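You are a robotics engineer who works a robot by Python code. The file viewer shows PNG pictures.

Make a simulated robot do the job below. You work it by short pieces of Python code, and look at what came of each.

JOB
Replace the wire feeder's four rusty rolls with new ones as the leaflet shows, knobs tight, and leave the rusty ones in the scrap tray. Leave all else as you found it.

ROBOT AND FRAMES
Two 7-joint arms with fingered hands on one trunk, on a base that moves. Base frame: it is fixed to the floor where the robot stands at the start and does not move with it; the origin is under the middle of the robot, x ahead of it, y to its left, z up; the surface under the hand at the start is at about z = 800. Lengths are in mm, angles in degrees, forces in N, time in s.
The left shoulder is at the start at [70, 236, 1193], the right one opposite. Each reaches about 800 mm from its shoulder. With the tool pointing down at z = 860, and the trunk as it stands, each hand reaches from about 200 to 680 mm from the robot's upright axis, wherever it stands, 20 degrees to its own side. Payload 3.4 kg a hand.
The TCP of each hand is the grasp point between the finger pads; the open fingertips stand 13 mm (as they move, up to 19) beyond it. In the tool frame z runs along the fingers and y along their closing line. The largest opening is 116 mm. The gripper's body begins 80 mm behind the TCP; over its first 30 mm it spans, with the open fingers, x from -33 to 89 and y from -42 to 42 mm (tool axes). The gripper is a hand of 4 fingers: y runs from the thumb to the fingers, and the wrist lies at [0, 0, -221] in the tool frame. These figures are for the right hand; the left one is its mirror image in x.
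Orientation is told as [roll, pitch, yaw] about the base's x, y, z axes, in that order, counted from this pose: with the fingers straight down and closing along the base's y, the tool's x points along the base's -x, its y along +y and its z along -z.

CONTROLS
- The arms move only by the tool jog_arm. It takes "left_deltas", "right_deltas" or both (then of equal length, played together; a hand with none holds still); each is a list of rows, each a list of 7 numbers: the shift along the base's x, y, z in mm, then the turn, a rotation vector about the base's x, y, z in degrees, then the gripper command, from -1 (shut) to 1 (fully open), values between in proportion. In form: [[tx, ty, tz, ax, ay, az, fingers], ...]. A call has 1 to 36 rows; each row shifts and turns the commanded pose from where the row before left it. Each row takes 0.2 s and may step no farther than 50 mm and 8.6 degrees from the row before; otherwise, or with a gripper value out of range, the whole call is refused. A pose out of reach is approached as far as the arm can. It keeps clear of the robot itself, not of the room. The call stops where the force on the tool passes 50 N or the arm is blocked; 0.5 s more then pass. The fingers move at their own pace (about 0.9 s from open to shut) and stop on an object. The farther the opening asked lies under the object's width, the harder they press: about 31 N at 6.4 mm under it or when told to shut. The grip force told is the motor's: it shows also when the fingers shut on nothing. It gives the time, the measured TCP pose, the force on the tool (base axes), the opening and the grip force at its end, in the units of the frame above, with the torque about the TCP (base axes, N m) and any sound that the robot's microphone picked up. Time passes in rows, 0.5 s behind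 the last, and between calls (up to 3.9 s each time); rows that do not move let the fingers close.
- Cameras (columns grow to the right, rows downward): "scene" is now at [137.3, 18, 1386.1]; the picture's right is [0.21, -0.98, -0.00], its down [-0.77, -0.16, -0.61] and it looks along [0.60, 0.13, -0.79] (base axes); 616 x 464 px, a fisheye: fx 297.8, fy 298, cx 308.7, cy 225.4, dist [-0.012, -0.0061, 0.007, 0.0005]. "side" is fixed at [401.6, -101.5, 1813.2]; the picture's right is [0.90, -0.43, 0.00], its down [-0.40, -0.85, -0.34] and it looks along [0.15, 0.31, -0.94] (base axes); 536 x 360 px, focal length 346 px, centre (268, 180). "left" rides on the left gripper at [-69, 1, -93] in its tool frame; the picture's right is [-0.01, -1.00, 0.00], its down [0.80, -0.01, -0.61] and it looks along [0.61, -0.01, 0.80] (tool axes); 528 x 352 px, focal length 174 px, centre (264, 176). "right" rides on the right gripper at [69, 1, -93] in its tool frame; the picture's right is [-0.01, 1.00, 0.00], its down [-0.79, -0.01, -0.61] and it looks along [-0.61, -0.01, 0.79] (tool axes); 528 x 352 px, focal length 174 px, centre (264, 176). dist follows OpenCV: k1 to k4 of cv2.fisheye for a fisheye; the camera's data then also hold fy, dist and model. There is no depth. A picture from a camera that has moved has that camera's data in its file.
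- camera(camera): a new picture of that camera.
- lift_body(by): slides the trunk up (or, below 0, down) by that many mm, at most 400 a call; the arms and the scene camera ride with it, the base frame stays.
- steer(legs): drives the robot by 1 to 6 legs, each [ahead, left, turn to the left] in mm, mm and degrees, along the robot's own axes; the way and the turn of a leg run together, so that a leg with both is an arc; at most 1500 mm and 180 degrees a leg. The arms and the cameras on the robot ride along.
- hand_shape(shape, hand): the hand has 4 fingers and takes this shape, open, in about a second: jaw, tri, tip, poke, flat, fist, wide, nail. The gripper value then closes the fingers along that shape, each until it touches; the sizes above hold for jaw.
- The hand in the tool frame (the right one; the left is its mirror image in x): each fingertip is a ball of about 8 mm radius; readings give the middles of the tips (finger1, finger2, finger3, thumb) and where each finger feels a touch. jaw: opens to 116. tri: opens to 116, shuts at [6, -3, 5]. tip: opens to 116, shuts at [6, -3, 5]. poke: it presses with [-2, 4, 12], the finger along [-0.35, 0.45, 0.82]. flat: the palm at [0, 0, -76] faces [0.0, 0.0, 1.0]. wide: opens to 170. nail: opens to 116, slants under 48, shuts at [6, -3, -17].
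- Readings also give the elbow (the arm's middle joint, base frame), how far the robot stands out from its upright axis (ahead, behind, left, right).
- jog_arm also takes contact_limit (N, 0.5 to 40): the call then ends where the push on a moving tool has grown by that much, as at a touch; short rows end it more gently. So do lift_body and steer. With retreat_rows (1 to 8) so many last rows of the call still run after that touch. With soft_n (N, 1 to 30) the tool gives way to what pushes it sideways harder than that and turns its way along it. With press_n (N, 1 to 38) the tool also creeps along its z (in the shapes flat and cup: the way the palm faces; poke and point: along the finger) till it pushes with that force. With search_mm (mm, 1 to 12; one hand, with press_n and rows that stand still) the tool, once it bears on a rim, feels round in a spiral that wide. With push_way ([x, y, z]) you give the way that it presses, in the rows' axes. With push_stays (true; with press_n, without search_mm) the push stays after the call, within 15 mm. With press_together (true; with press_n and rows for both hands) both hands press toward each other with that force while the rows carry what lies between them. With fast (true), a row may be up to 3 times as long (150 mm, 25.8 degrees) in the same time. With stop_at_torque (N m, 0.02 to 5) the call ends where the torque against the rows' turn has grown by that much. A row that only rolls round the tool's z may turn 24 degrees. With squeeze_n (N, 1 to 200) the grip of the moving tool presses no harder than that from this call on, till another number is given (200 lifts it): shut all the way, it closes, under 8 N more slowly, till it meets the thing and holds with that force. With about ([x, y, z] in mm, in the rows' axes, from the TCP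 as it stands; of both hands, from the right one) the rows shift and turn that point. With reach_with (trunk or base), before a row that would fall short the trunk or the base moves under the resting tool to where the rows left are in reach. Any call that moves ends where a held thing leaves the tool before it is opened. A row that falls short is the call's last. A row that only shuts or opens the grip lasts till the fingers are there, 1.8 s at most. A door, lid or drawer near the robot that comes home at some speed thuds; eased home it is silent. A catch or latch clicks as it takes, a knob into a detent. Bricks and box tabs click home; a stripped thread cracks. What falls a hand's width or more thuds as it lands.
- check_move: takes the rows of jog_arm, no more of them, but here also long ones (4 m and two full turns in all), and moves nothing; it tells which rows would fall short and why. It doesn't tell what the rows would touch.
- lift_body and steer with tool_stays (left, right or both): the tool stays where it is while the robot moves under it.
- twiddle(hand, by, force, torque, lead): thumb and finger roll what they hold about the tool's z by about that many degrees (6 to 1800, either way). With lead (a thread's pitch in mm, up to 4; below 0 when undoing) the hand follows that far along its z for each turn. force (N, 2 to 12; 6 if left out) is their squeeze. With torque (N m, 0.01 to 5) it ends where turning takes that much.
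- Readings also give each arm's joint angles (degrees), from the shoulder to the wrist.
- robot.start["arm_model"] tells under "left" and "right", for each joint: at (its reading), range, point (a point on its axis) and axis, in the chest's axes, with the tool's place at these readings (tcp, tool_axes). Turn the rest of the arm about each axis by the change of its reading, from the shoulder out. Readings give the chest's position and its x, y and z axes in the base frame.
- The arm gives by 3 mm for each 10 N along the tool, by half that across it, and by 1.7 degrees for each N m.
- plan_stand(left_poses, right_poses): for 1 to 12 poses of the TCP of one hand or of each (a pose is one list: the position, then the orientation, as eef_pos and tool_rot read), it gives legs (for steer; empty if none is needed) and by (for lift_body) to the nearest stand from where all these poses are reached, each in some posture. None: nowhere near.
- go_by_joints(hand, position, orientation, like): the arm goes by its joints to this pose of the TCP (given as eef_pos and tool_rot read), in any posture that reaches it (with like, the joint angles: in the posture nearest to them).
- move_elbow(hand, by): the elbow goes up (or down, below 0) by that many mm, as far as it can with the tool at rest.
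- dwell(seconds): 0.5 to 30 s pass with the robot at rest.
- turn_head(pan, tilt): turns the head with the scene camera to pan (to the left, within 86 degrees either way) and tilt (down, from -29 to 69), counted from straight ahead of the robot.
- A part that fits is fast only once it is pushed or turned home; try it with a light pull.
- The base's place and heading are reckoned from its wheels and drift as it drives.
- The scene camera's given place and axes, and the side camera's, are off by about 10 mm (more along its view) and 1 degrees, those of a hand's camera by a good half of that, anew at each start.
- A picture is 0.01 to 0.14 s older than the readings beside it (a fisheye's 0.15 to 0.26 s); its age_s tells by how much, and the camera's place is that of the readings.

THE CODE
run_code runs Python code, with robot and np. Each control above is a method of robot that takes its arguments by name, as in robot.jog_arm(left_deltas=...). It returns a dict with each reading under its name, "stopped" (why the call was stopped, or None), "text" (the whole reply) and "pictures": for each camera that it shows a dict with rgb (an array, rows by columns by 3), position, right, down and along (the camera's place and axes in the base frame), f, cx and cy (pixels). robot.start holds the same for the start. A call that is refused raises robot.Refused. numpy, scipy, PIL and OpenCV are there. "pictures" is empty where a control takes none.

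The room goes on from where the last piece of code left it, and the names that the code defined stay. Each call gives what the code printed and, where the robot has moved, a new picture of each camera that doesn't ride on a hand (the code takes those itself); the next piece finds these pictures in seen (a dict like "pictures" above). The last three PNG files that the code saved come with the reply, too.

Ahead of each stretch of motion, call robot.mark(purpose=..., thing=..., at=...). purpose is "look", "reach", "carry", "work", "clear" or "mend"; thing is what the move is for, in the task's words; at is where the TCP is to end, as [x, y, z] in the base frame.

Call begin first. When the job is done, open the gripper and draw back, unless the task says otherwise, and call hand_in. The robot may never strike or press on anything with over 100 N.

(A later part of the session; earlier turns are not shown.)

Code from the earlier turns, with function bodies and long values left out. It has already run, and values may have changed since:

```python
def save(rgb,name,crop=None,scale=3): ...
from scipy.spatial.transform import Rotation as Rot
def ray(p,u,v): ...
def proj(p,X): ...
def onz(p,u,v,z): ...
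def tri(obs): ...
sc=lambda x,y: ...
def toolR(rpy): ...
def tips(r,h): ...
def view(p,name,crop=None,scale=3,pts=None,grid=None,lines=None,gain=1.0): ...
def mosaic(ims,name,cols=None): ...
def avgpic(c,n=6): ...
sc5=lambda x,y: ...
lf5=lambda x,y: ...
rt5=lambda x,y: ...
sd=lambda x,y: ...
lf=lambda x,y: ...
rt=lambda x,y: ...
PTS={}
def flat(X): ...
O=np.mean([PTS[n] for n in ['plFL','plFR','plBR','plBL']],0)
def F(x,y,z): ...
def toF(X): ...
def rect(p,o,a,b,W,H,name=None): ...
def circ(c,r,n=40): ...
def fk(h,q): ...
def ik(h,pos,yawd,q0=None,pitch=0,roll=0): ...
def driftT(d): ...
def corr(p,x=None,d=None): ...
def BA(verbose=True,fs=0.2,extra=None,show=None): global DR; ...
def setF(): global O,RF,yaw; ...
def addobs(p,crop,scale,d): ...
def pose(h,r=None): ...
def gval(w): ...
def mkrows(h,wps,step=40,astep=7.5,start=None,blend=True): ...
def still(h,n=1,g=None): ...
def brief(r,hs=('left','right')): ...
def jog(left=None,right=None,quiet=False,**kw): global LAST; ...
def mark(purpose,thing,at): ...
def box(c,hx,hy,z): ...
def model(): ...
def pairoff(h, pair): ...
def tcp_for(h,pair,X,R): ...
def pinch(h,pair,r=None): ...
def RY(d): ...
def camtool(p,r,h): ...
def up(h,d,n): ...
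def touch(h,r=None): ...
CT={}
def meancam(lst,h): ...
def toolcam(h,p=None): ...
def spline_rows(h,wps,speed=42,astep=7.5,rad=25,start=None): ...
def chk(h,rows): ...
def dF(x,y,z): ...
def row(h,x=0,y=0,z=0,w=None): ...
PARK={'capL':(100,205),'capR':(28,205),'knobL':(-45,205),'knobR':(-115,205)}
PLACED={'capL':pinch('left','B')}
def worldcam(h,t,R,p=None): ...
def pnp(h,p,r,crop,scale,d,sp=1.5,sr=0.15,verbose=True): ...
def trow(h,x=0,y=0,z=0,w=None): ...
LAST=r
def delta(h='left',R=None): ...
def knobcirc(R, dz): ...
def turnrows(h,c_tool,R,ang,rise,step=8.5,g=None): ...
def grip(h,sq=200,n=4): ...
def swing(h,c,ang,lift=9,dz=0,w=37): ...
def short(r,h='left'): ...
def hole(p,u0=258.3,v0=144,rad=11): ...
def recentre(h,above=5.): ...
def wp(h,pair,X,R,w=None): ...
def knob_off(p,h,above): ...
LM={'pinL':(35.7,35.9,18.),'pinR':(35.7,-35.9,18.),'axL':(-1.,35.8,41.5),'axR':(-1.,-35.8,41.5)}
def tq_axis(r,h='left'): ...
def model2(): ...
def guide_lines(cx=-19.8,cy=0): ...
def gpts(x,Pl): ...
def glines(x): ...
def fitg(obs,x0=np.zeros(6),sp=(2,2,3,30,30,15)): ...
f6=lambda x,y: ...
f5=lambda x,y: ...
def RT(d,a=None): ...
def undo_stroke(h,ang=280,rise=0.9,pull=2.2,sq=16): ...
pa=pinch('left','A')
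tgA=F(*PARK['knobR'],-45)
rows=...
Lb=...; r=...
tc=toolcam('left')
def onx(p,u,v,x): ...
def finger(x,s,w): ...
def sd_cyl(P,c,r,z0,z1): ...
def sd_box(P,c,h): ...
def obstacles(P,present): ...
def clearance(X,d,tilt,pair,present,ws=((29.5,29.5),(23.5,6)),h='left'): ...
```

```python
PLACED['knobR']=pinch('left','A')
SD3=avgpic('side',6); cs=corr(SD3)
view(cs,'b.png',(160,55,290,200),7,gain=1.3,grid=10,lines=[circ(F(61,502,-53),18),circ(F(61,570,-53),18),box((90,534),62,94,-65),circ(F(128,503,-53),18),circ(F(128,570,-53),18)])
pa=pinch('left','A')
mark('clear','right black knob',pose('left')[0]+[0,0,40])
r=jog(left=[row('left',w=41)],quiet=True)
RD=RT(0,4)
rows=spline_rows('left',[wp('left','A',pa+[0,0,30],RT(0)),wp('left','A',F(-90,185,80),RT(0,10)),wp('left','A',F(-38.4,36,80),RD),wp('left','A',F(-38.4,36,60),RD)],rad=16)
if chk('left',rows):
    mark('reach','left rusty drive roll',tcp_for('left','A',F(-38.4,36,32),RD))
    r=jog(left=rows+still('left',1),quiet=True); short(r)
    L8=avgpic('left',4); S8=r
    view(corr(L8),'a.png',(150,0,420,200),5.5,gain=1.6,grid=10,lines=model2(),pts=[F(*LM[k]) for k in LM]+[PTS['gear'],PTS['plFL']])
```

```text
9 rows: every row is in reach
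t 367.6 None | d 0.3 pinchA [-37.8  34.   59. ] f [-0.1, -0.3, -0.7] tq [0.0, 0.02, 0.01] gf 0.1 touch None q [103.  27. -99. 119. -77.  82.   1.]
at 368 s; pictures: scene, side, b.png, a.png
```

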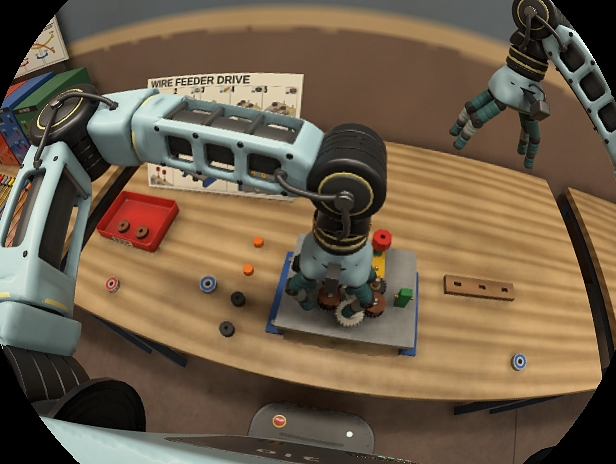

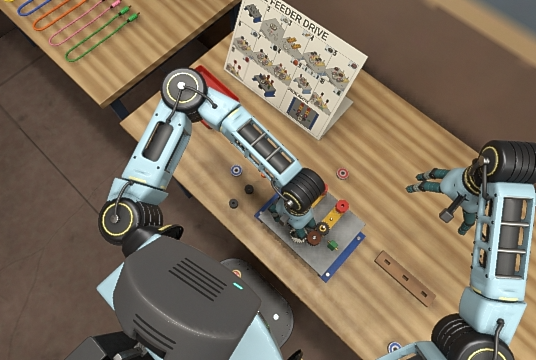

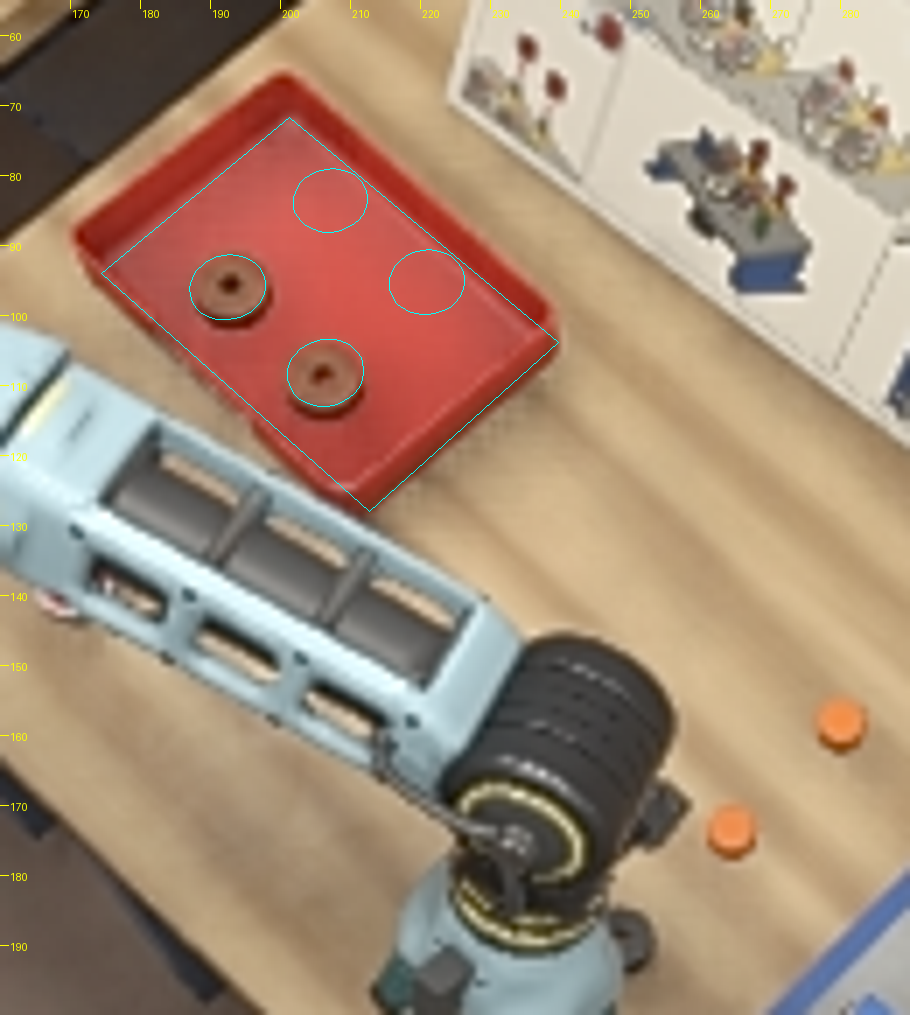

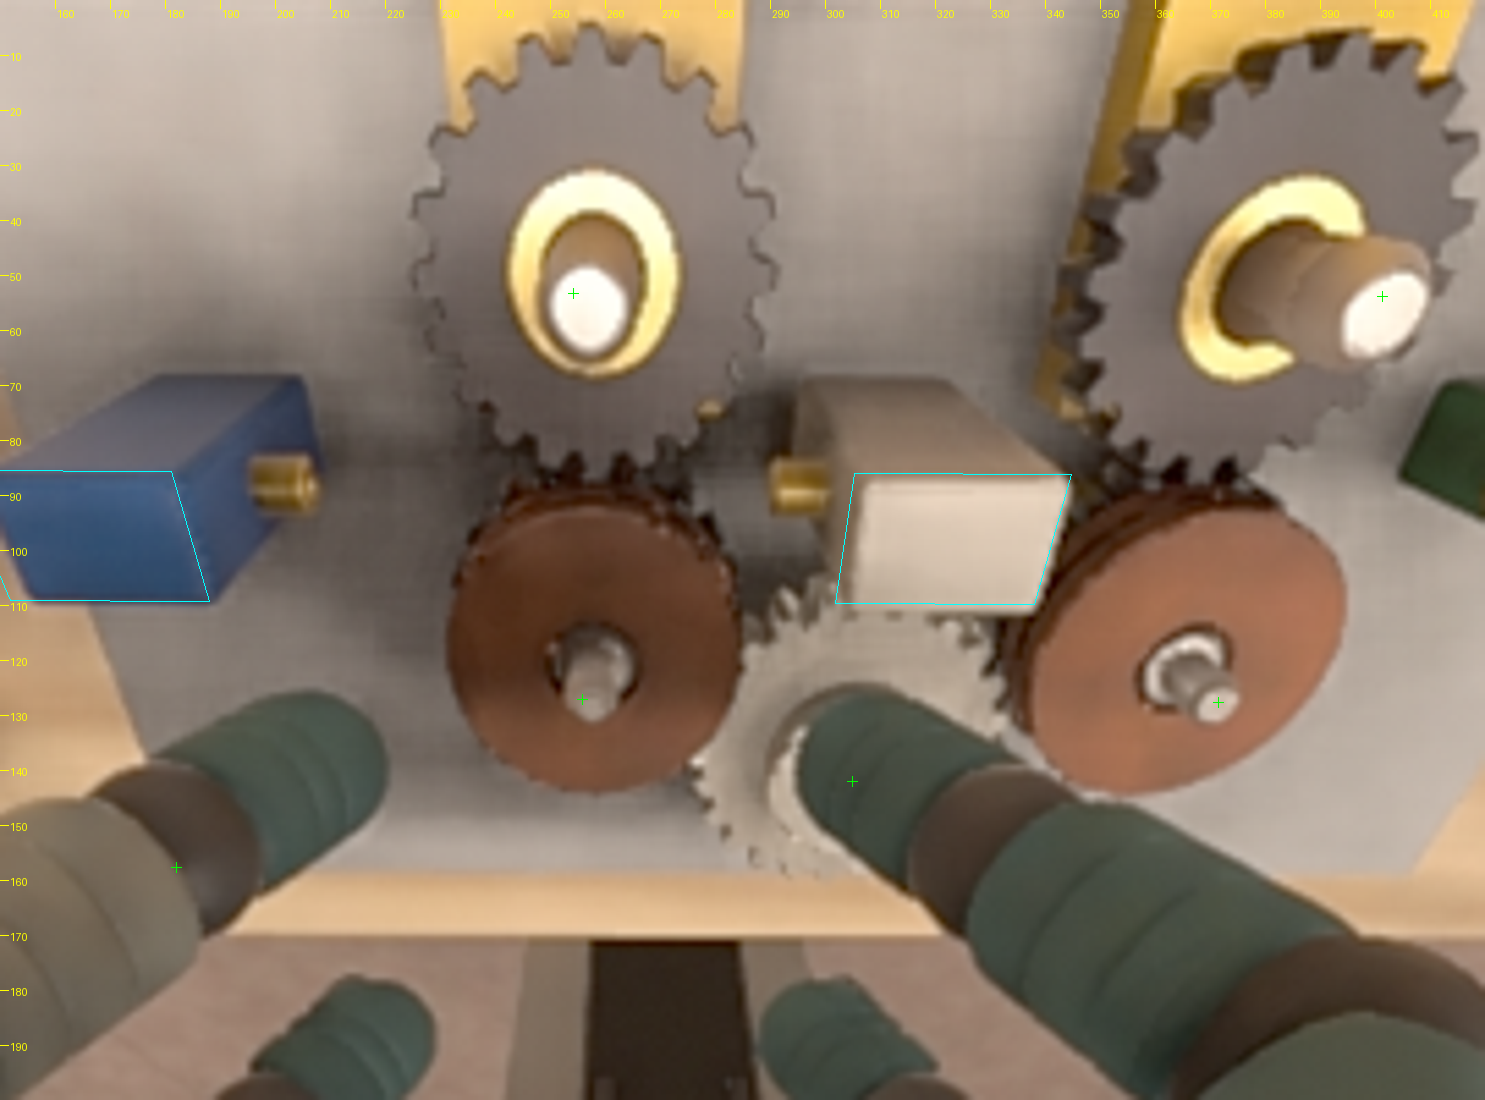

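```python
LM['axL']=(-1.5,35.8,41.5); LM['axR']=(-1.5,-35.8,41.5)
d={LM['axL']:(588,310),LM['axR']:(1385,314),LM['stL']:(591,703),LM['stR']:(1214,704),(-13.8,73.3,48.2):(173,472),(-25.8,73.3,48.2):(210,602),(-13.8,73.3,0):(302,376),(-94.2,-114.4,0):(1412,876),(-1.5,35.8,22.2):(593,275)}
t,Rr=pnp('left',L8,S8,(150,0),5.5,d); print(toF(t+Rr@pairoff('left','A')))
wc=worldcam('left',t,Rr,L8)
view(wc,'b.png',(215,70,410,160),7.5,gain=1.7,lines=[circ(F(-38.4,s*35.9,34.3),18) for s in(1,-1)])
g=tcp_for('left','A',F(-38.8,36.2,32),RD)
r=jog(left=mkrows('left',[(g+[0,0,21],RD,41,7),(g,RD,41,5.3)],start=(t,Rr)),contact_limit=2.5,quiet=True); short(r)
La=avgpic('left',2)
view(corr(La),'a.png',(160,50,360,220),6,gain=1.6,lines=model2())
```

```text
read [-56.7  33.6  64.6] cam [-57.6  33.9  64.6] pnp [-57.3  34.4  64.5] rot [0.05, 4.31, 20.78] res [-1.2, -0.8, -0.1, -0.6, -0.6, -0.1, 1.5, 0.5, 0.5, 0.5, 0.5, 0.5, 0.8, -1.3, -0.4, 0.1, -0.9, 0.4]
[-38.5  34.6  58. ]
t 369.7 None | d -0.2 pinchA [-39.2  37.6  34.7] f [0.1, -1.1, -0.2] tq [0.01, -0.02, 0.01] gf 0.0 touch None q [ 101.   28. -101.  121.  -81.   80.    1.]
at 370 s; pictures: scene, side, b.png, a.png
```

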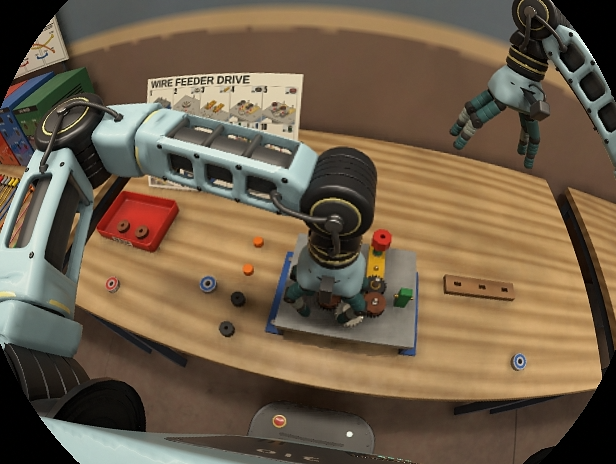

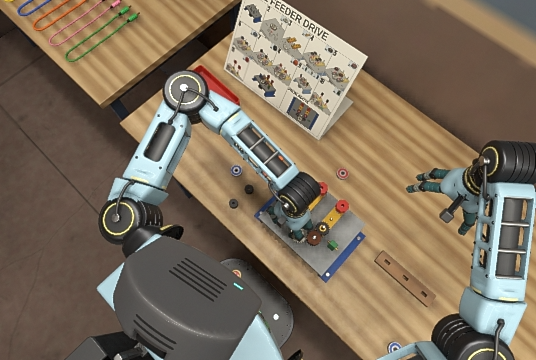

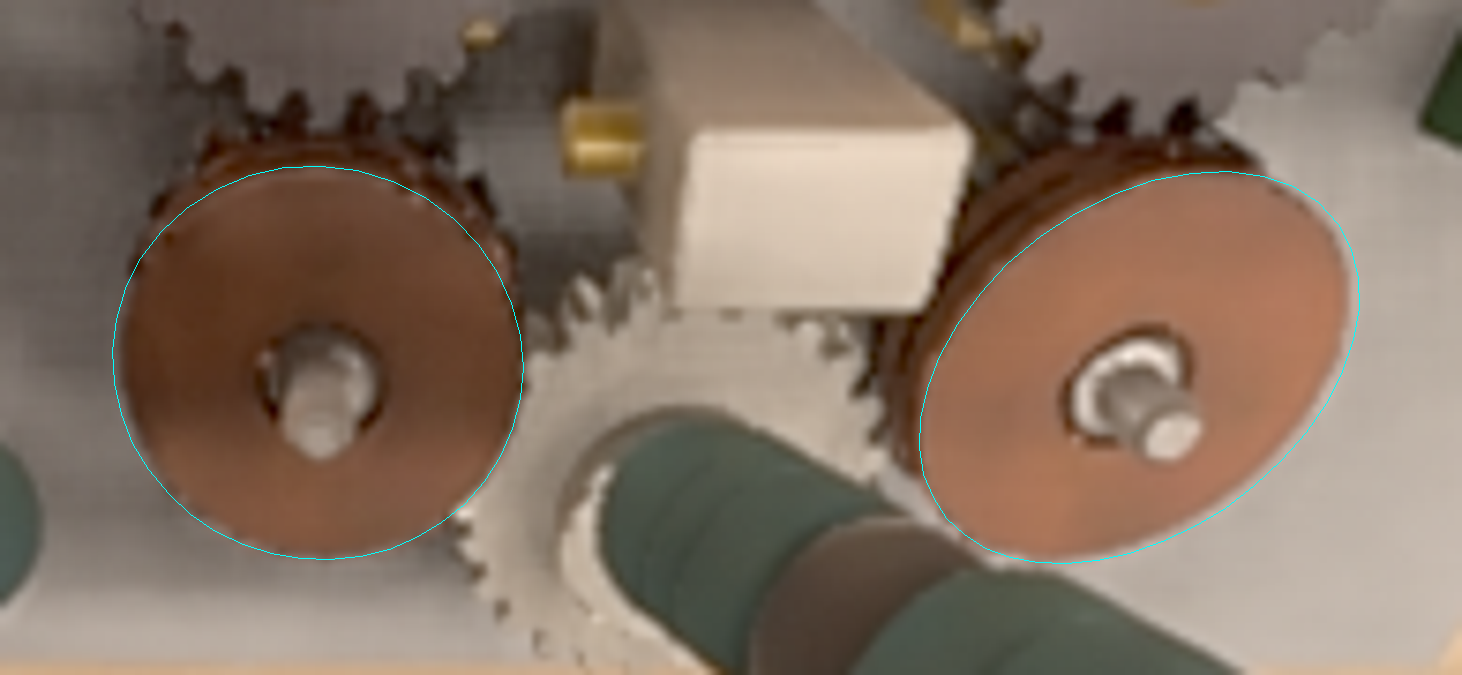

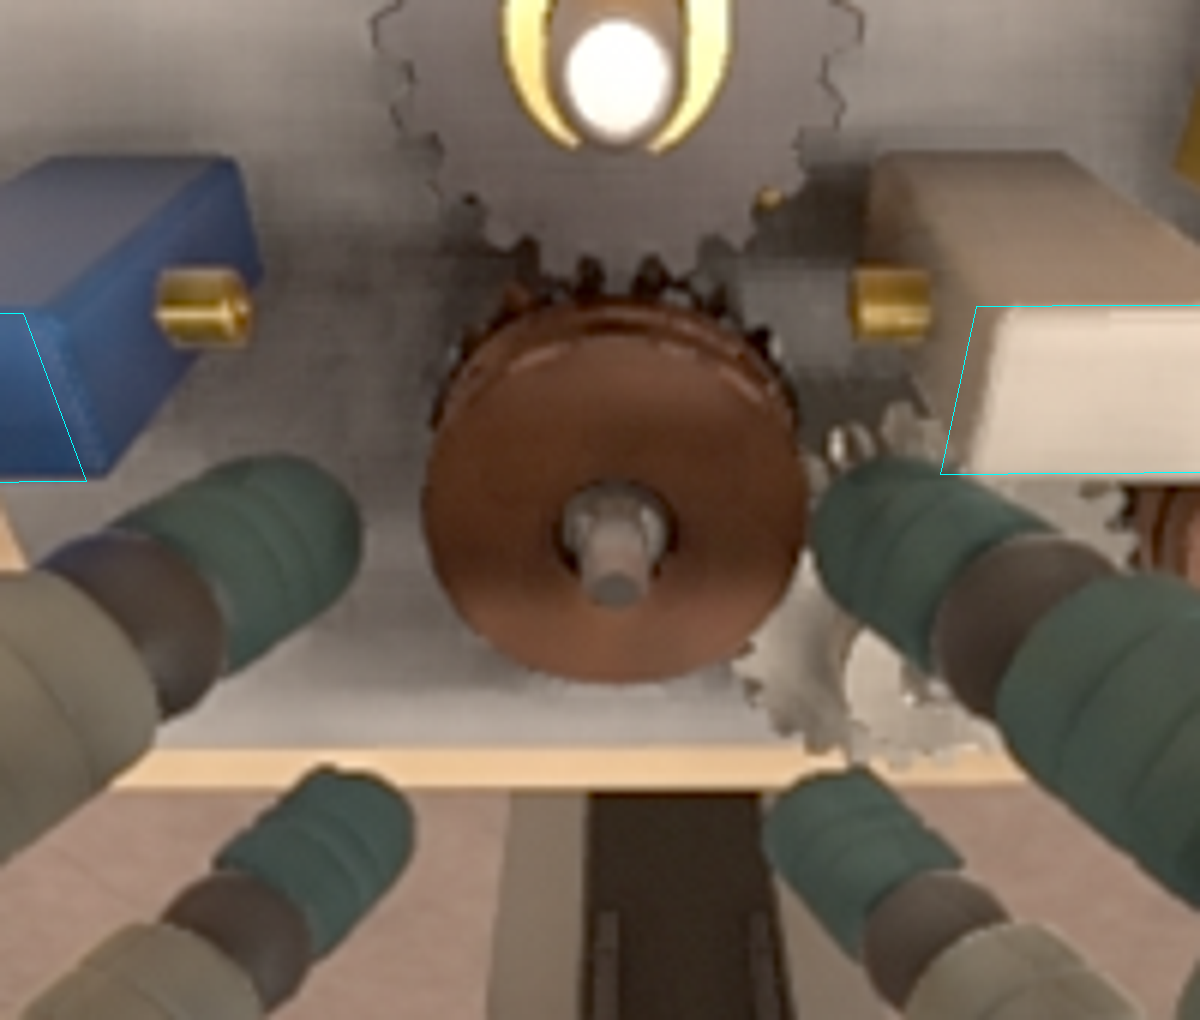

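```python
d={LM['axL']:(617,78),LM['stL']:(614,588),(-25.8,73.3,48.2):(103,475),(-13.8,73.3,0):(232,156),(-13.8,9.7,0):(880,152),(-13.8,-9.7,0):(1062,152),(-25.8,9.7,48.2):(958,478)}
t,Rr=pnp('left',La,LAST,(160,50),6,d); pa=toF(t+Rr@pairoff('left','A')); print(pa)
e=np.array([-38.5,36,31.8])-pa; e[:2]*=0.8; print(e)
r=jog(left=[row('left',*e)],quiet=True)
r=grip('left',16); short(r)
tc=touch('left')
if tc and tc[0] and tc[3] and not tc[1] and not tc[2]:
    mark('carry','left rusty drive roll',pose('left')[0]+[0,0,30])
    r=jog(left=up('left',30,7),contact_limit=6,quiet=True); short(r)
Lb=avgpic('left',2)
view(corr(Lb),'a.png',(160,30,360,220),5.5,gain=1.6,lines=model2())
```

```text
read [-58.   37.4  40.2] cam [-58.4  36.5  39.2] pnp [-58.   37.9  39.7] rot [-0.27, 3.91, 20.4] res [-1.3, 0.1, -0.5, 0.6, 0.7, 1.0, 1.8, -1.1, -1.6, -0.6, -0.0, -0.7, 0.7, 0.0]
[-39.2  37.9  33.4]
[ 0.5 -1.5 -1.6]
t 374.2 None | d -0.2 pinchA [-38.7  34.4  31.3] f [-0.02, -0.8, -0.44] tq [-0.01, -0.02, 0.0] gf 7.4 touch [[-19.2, 15.5, 3.2], None, None, [-20.6, -20.0, 4.4]] q [ 101.   28. -102.  121.  -81.   79.    1.] 
t 376.3 None | d -0.2 pinchA [-38.7  34.8  63.3] f [-0.8, 0.2, -0.8] tq [-0.01, 0.01, 0.01] gf 16.1 touch [[-18.7, 17.1, 3.9], None, None, [-20.4, -19.8, 4.0]] q [103.  28. -98. 120. -77.  82.   0.]
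at 376 s; pictures: scene, side, a.png
```

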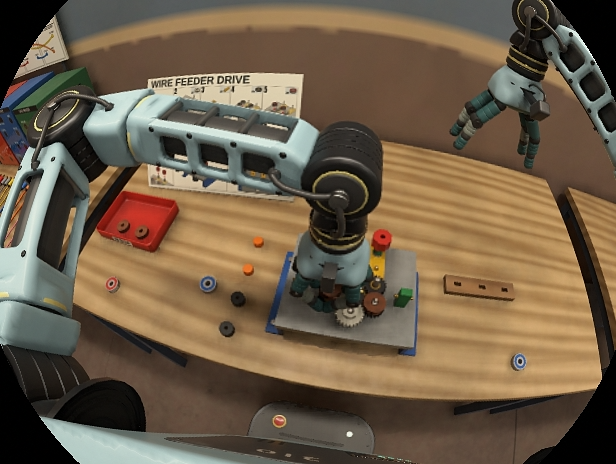

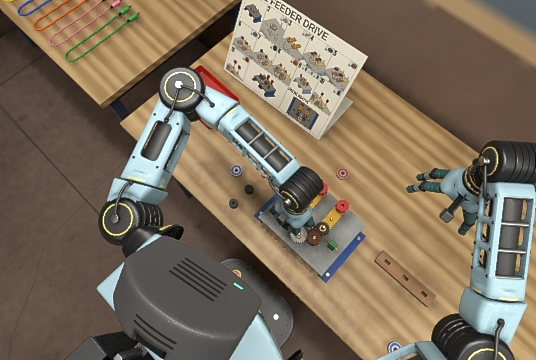

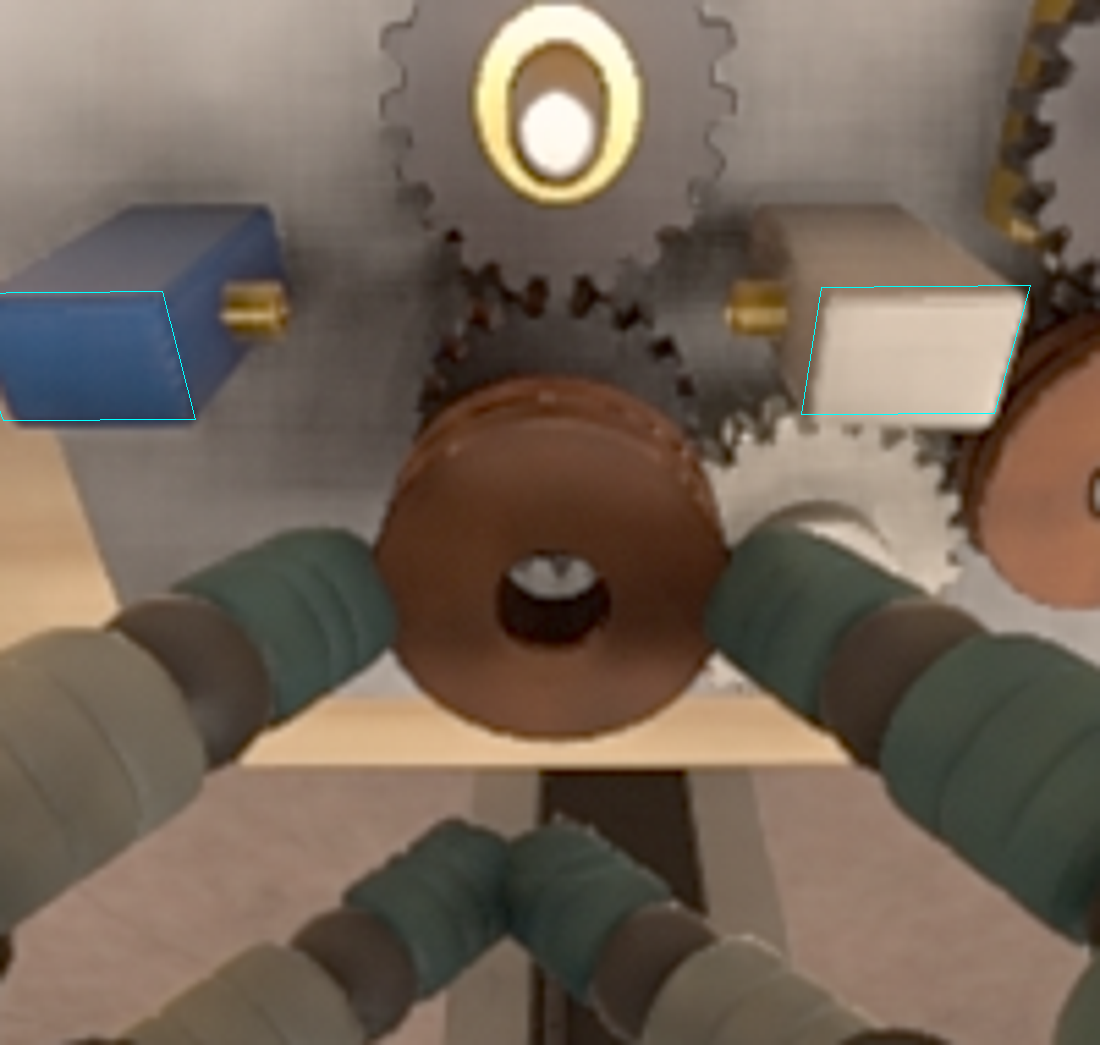

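```python
def to_tray(y):
    pa=pinch('left','A'); R=RT(0,10); tgA=F(124,y,-47)
    rows=spline_rows('left',[wp('left','A',pa*[1,1,0]+[0,0,O[2]+88],RD),wp('left','A',F(-10,160,88),RD),wp('left','A',tgA+[0,0,70],R),wp('left','A',tgA,R)],rad=22)
    assert chk('left',rows)
    mark('carry','rusty roll',tcp_for('left','A',tgA-[0,0,8],R))
    r=jog(left=rows,quiet=True)
    r=jog(left=[row('left',0,0,-3)]*5,contact_limit=2,quiet=True); short(r)
    return r
r=to_tray(568)
La=avgpic('left',2); view(La,'b.png',scale=2,gain=1.4)
if r['stopped']:
    pa=pinch('left','A')
    mark('clear','rusty roll',pose('left')[0]+[0,0,50])
    r=jog(left=[row('left',w=46)],quiet=True)
    X=PTS['redL']
    rows=spline_rows('left',[wp('left','A',pa+[0,0,55],RT(0,10)),wp('left','A',X+[0,0,58],RD,48),wp('left','A',X+[0,0,24],RD,48)],rad=18)
    if chk('left',rows):
        mark('reach','new red roll',tcp_for('left','A',X-[0,0,2.5],RD))
        r=jog(left=rows,quiet=True); short(r)
        L8=avgpic('left',4); S8=r
        view(corr(L8),'a.png',(180,60,340,200),7,gain=1.2,grid=10,lines=[circ(X,18)],pts=[X])
```

```text
17 rows: every row is in reach
t 382.4 stopped in row 5 (left hand): the force on the tool changed by as much as was asked; the commanded pose now lies on the row's line, as far along as the tool got | d -0.1 pinchA [125.2 565.1 -55.3] f [0.3, 0.1, -0.1] tq [0.02, 0.0, 0.02] gf 16.0 touch [[-20.2, 16.4, 4.1], None, None, [-20.9, -18.9, 3.8]] q [  82.   51. -104.   30.  -79.   85. -111.] 
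9 rows: every row is in reach
t 386.0 None | d -0.1 pinchA [-91.7 505.9 -32.2] f [0.3, 0.0, 1.8] tq [0.03, -0.02, 0.03] gf 0.1 touch None q [  95.  113. -108.  116.  -97.   83.  -86.]
at 386 s; pictures: scene, side, b.png, a.png
```

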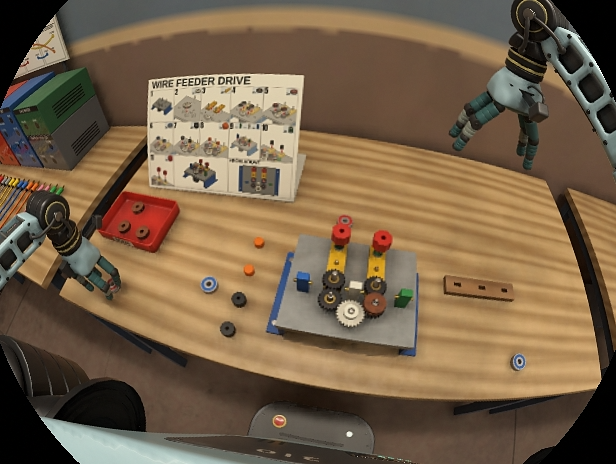

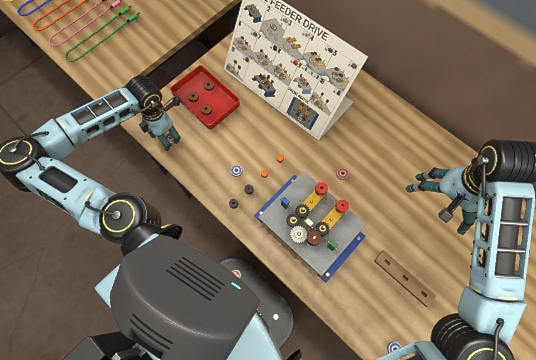

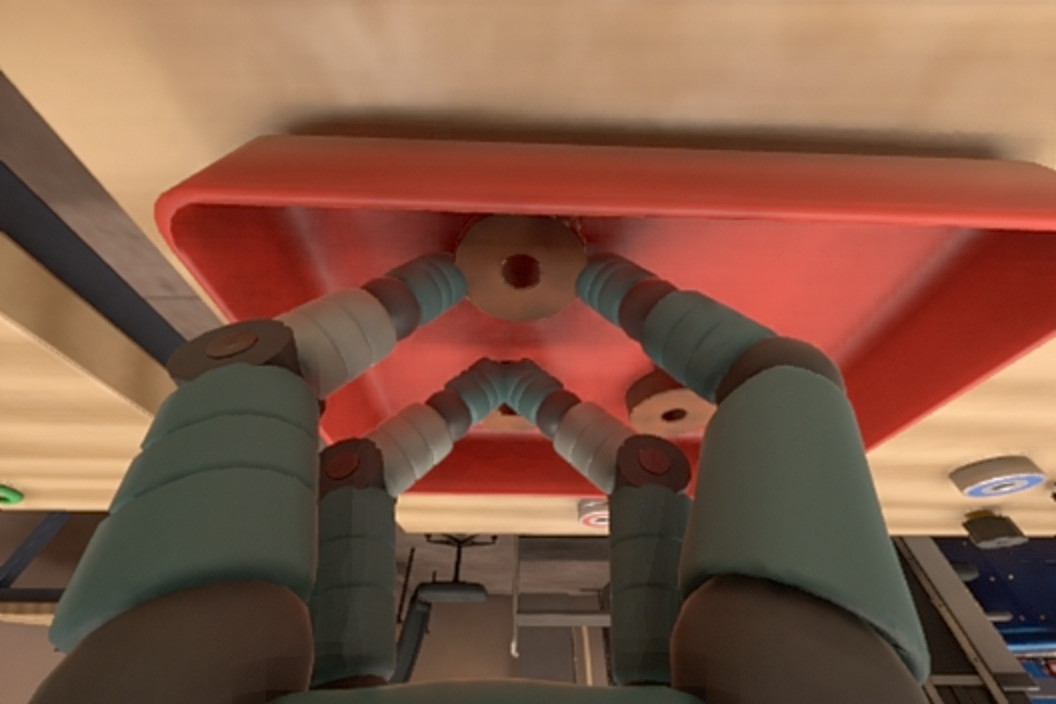

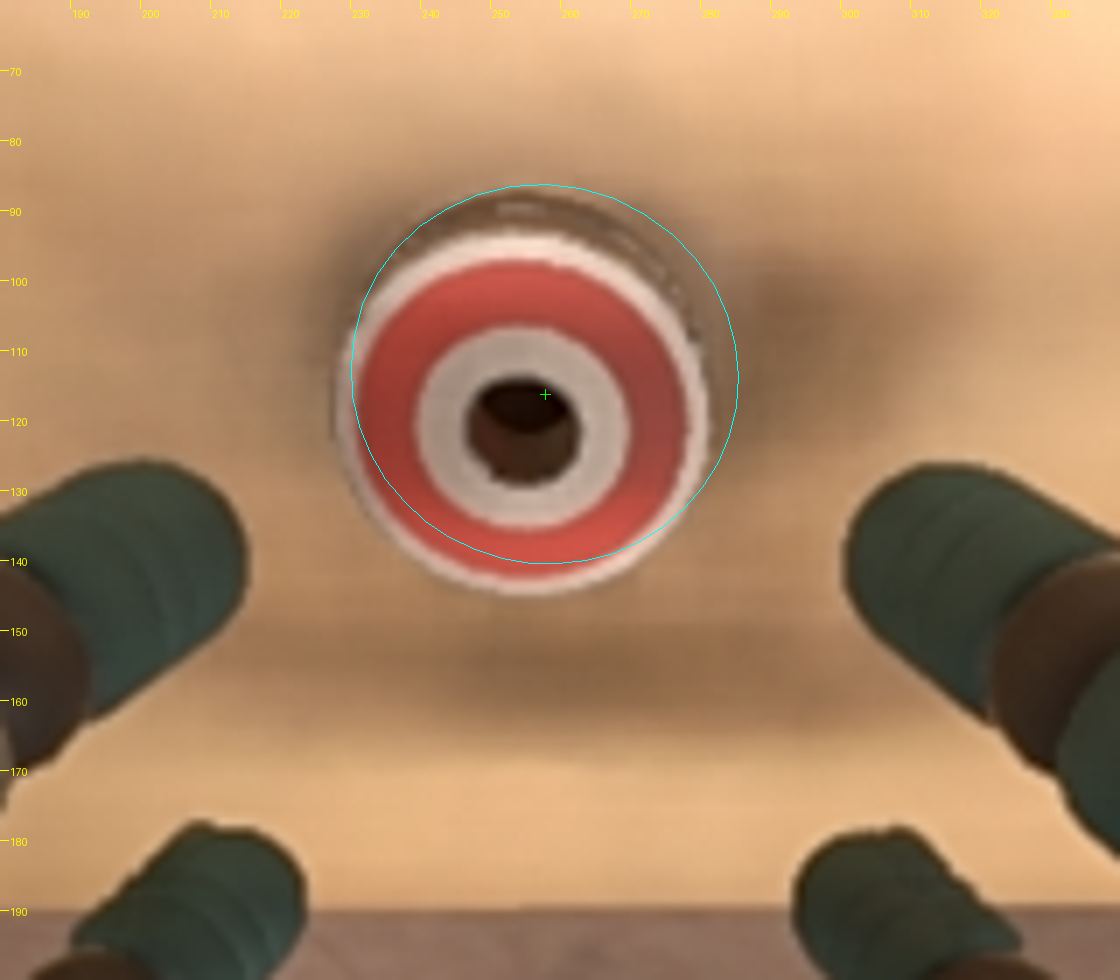

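```python
def est(h,p,r):
    t0,R0_=pose(h,r); A=np.stack([p['right'],p['down'],p['along']],1); Rc=A@CT[h][1].T; tc=p['position']-Rc@CT[h][0]
    return (t0+tc)/2,Rot.from_matrix(np.array([R0_,Rc])).mean().as_matrix()
t,Rr=est('left',L8,S8); wc=worldcam('left',t,Rr,L8); X=onz(wc,180+524/7,60+431/7,O[2]-58.3); print(toF(X),toF(t+Rr@pairoff('left','A')))
g=tcp_for('left','A',X-[0,0,2.6],RD)
r=jog(left=mkrows('left',[(g+[0,0,15],RD,46,14),(g,RD,44,5)],start=(t,Rr)),contact_limit=2.5,quiet=True); short(r)
La=avgpic('left',3)
def rollcirc(h,pair,R,dz,rad=18,off=(0,0,0)): return (circ(np.array([0,0,dz])+off,rad)@R)+pairoff(h,pair)
view(toolcam('left',La),'a.png',(180,80,340,200),7,gain=1.2,grid=10,lines=[rollcirc('left','A',RD,2.6),rollcirc('left','A',RD,2.6,5.4)])
```

```text
[-92.9 508.8 -58.3] [-92.3 505.7 -33.3]
t 388.5 None | d -0.1 pinchA [-90.3 510.4 -60.3] f [0.1, 1.1, 2.2] tq [0.07, -0.01, 0.05] gf 0.0 touch [[-22.4, 32.4, 13.8], None, None, None] q [  93.  111. -112.  113.  -98.   77.  -86.]
at 389 s; pictures: scene, side, a.png
```

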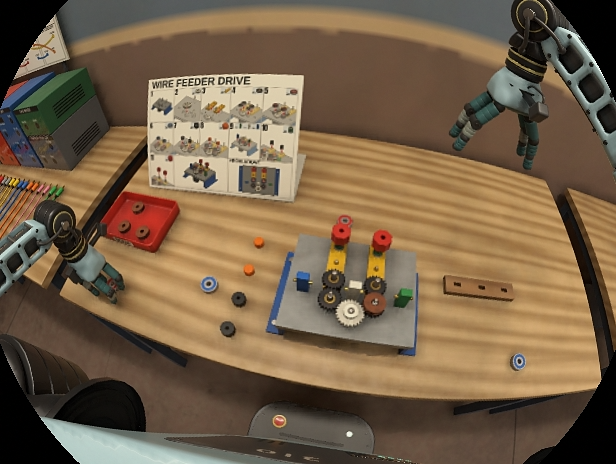

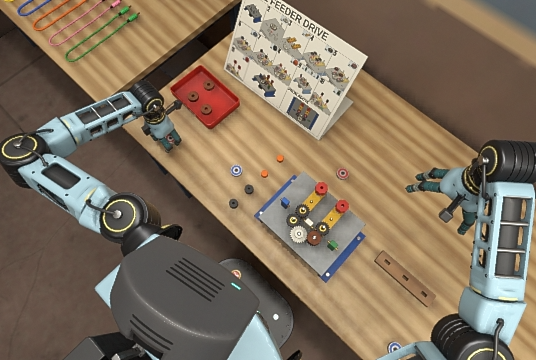

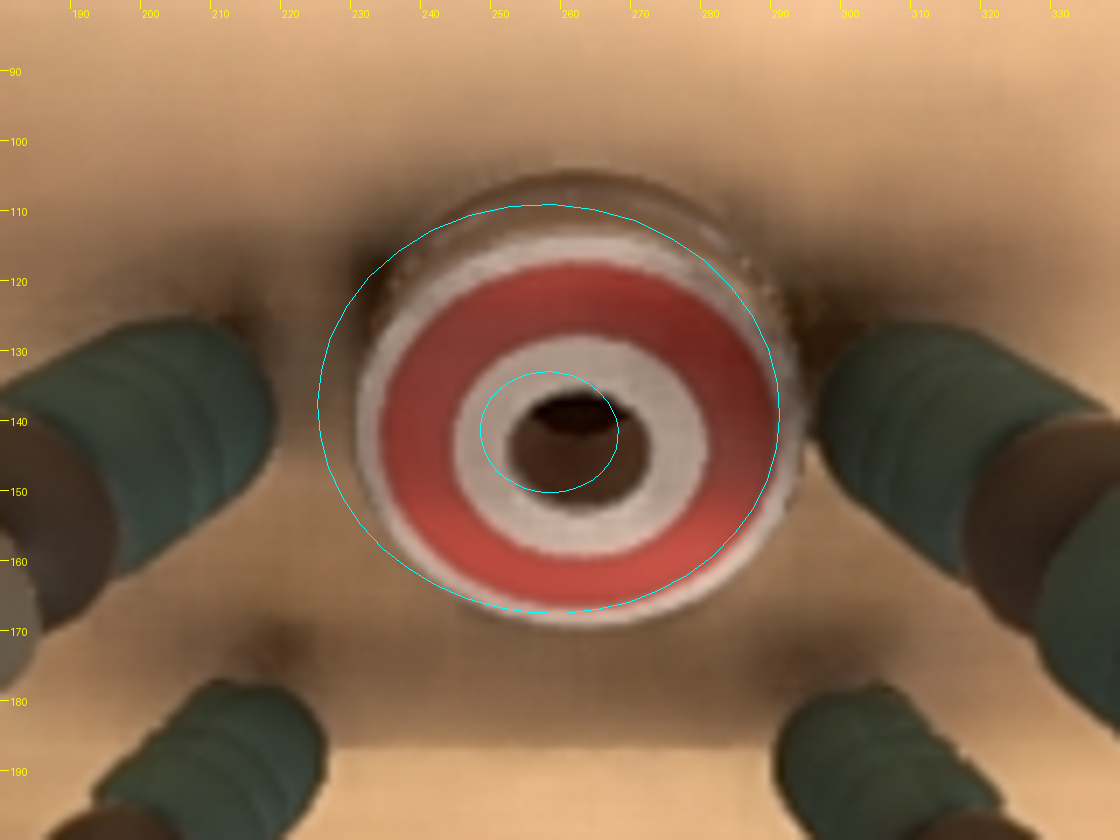

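```python
r=jog(left=[row('left',-0.9,-2.3,0.9,w=41)],quiet=True)
def grip(h,sq=200,n=4):
    r=jog(**{h:still(h,n,-1.)},squeeze_n=sq,quiet=True)
    want=min(sq,30)*0.85
    for _ in range(6):
        if r[h+'_gripper_force']>=want: break
        r=jog(**{h:still(h,2)},quiet=True)
    return r
r=grip('left',16); short(r)
Lg=avgpic('left',3); Sg=r
tc=touch('left')
if tc and tc[0] and tc[3]:
    pa=pinch('left','A')
    rows=spline_rows('left',[wp('left','A',pa+[0,0,50],RD),wp('left','A',F(-70,200,90),RD),wp('left','A',F(-38.4,36,88),RD),wp('left','A',F(-38.4,36,68),RD)],rad=18)
    if chk('left',rows):
        mark('carry','new red roll',tcp_for('left','A',F(-38.4,36,32),RD))
        r=jog(left=rows,quiet=True)
        r=jog(left=up('left',-8,3),quiet=True); short(r)
        L8=avgpic('left',4); S8=r
        view(corr(L8),'a.png',(150,0,420,200),5.5,gain=1.4,grid=10,lines=model2(),pts=[F(*LM[k]) for k in LM])
view(toolcam('left',Lg),'b.png',(180,80,340,200),7,gain=1.2,grid=10,lines=[rollcirc('left','A',RD,2.6),rollcirc('left','A',RD,2.6,5.4)])
```

```text
t 391.2 None | d -0.1 pinchA [-92.9 508.2 -59.8] f [0.2, -0.32, 0.77] tq [0.05, -0.01, -0.01] gf 16.3 touch [[-20.0, 20.9, 7.7], None, None, [-17.1, -17.9, 4.6]] q [  93.  111. -112.  114.  -98.   78.  -86.] 
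15 rows: every row is in reach
t 396.3 None | d -0.1 pinchA [-37.7  37.5  59.4] f [0.2, 0.0, -0.8] tq [-0.03, 0.01, 0.0] gf 16.3 touch [[-18.8, 17.6, 4.3], None, None, [-18.4, -17.0, 3.2]] q [ 99.  28. -96. 120. -80.  84.   1.]
at 396 s; pictures: scene, side, a.png, b.png
```

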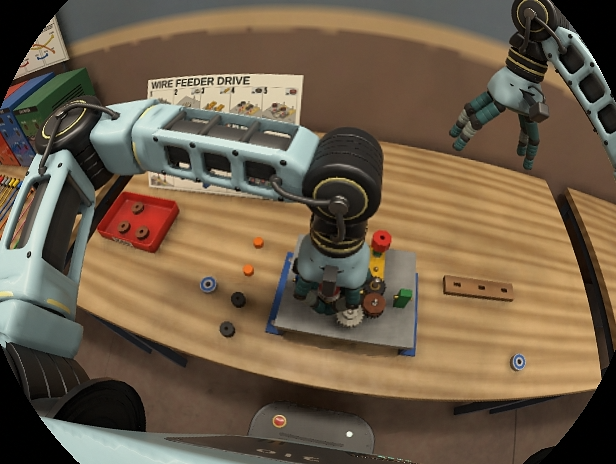

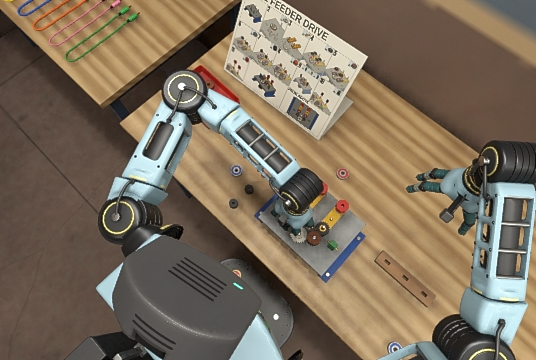

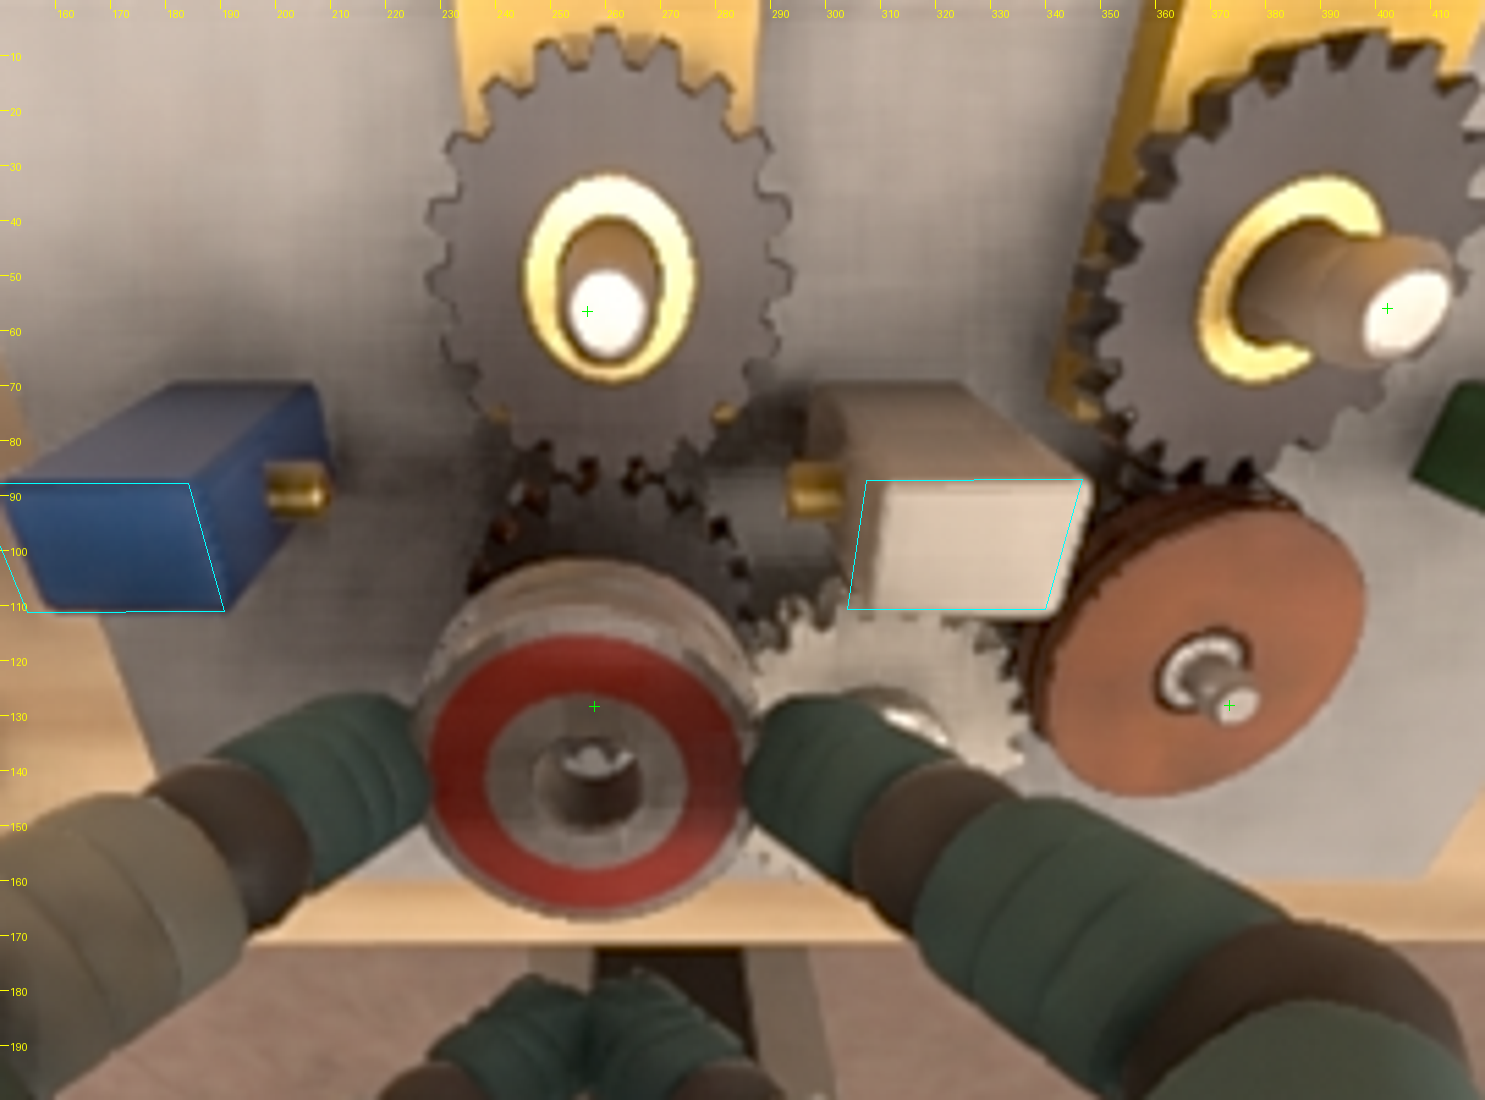

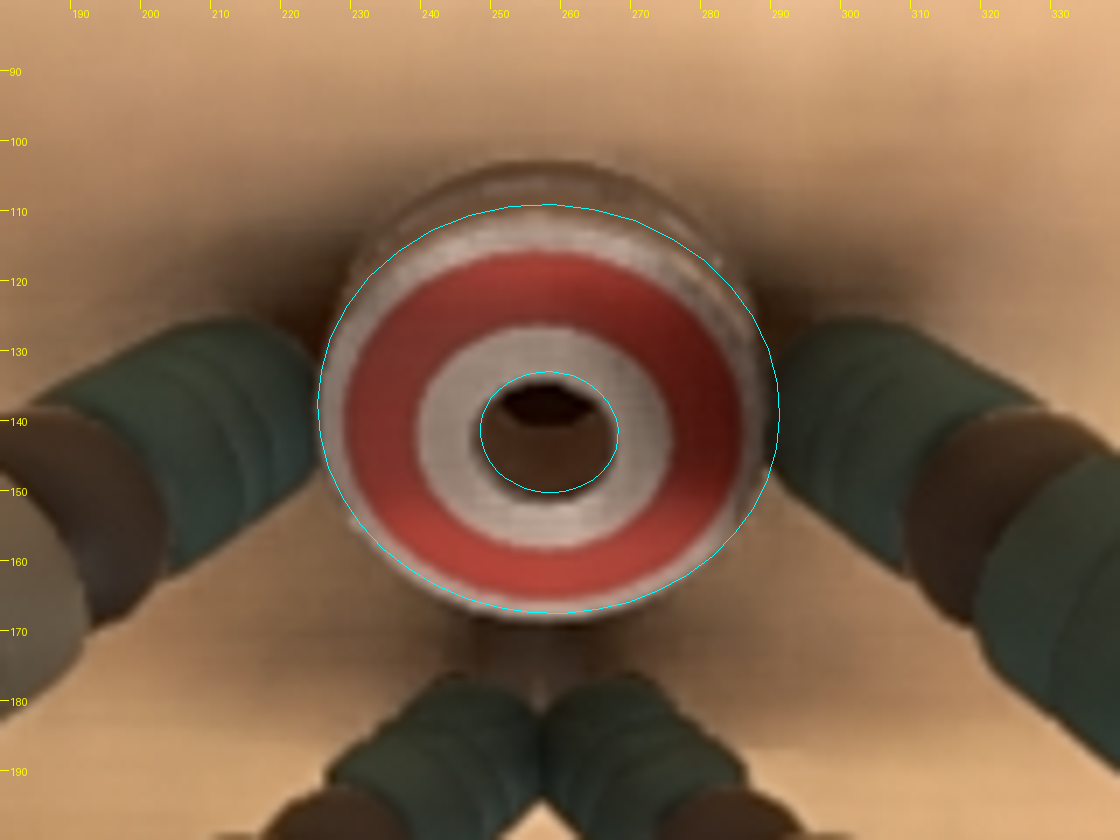

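```python
d={LM['axL']:(607,312),LM['axR']:(1406,313),LM['stR']:(1236,705),(-13.8,73.3,48.2):(190,481),(-25.8,73.3,48.2):(228,609),(-13.8,73.3,0):(314,382),(-94.2,-114.4,0):(1424,878),(-1.5,35.8,22.2):(610,277)}
t,Rr=pnp('left',L8,S8,(150,0),5.5,d); pa=t+Rr@pairoff('left','A'); wc=worldcam('left',t,Rr,L8)
B=onz(wc,150+587/5.5,783/5.5,pa[2]+3.6); print('pinch',toF(pa),'bore',toF(B))
e=np.array([-38.4,35.9])-toF(B)[:2]; print(e)
dz=47.5-toF(B)[2]
r=jog(left=[row('left',e[0],e[1],-3)]+up('left',dz+3,4),contact_limit=2,quiet=True); short(r)
La=avgpic('left',4)
view(toolcam('left',La),'a.png',(180,40,340,200),7,gain=1.4,grid=10)
```

```text
read [-57.   36.7  64.4] cam [-57.   35.4  64.3] pnp [-57.2  36.4  63.6] rot [-0.11, 3.82, 20.46] res [-1.4, -0.4, -0.3, -0.7, 0.9, 0.5, 0.6, 0.1, 0.2, 0.4, 0.8, -0.9, -0.0, 0.1, -1.3, 1.0]
pinch [-38.4  36.4  57.3] bore [-38.   37.3  60.9]
[-0.4 -1.4]
t 397.9 None | d -0.1 pinchA [-37.2  34.   46.1] f [-0.2, -0.5, -0.6] tq [0.01, -0.02, -0.01] gf 15.9 touch [[-18.7, 17.4, 4.2], None, None, [-18.2, -17.0, 4.8]] q [ 98.  28. -97. 120. -82.  83.   2.]
at 398 s; pictures: scene, side, a.png
```

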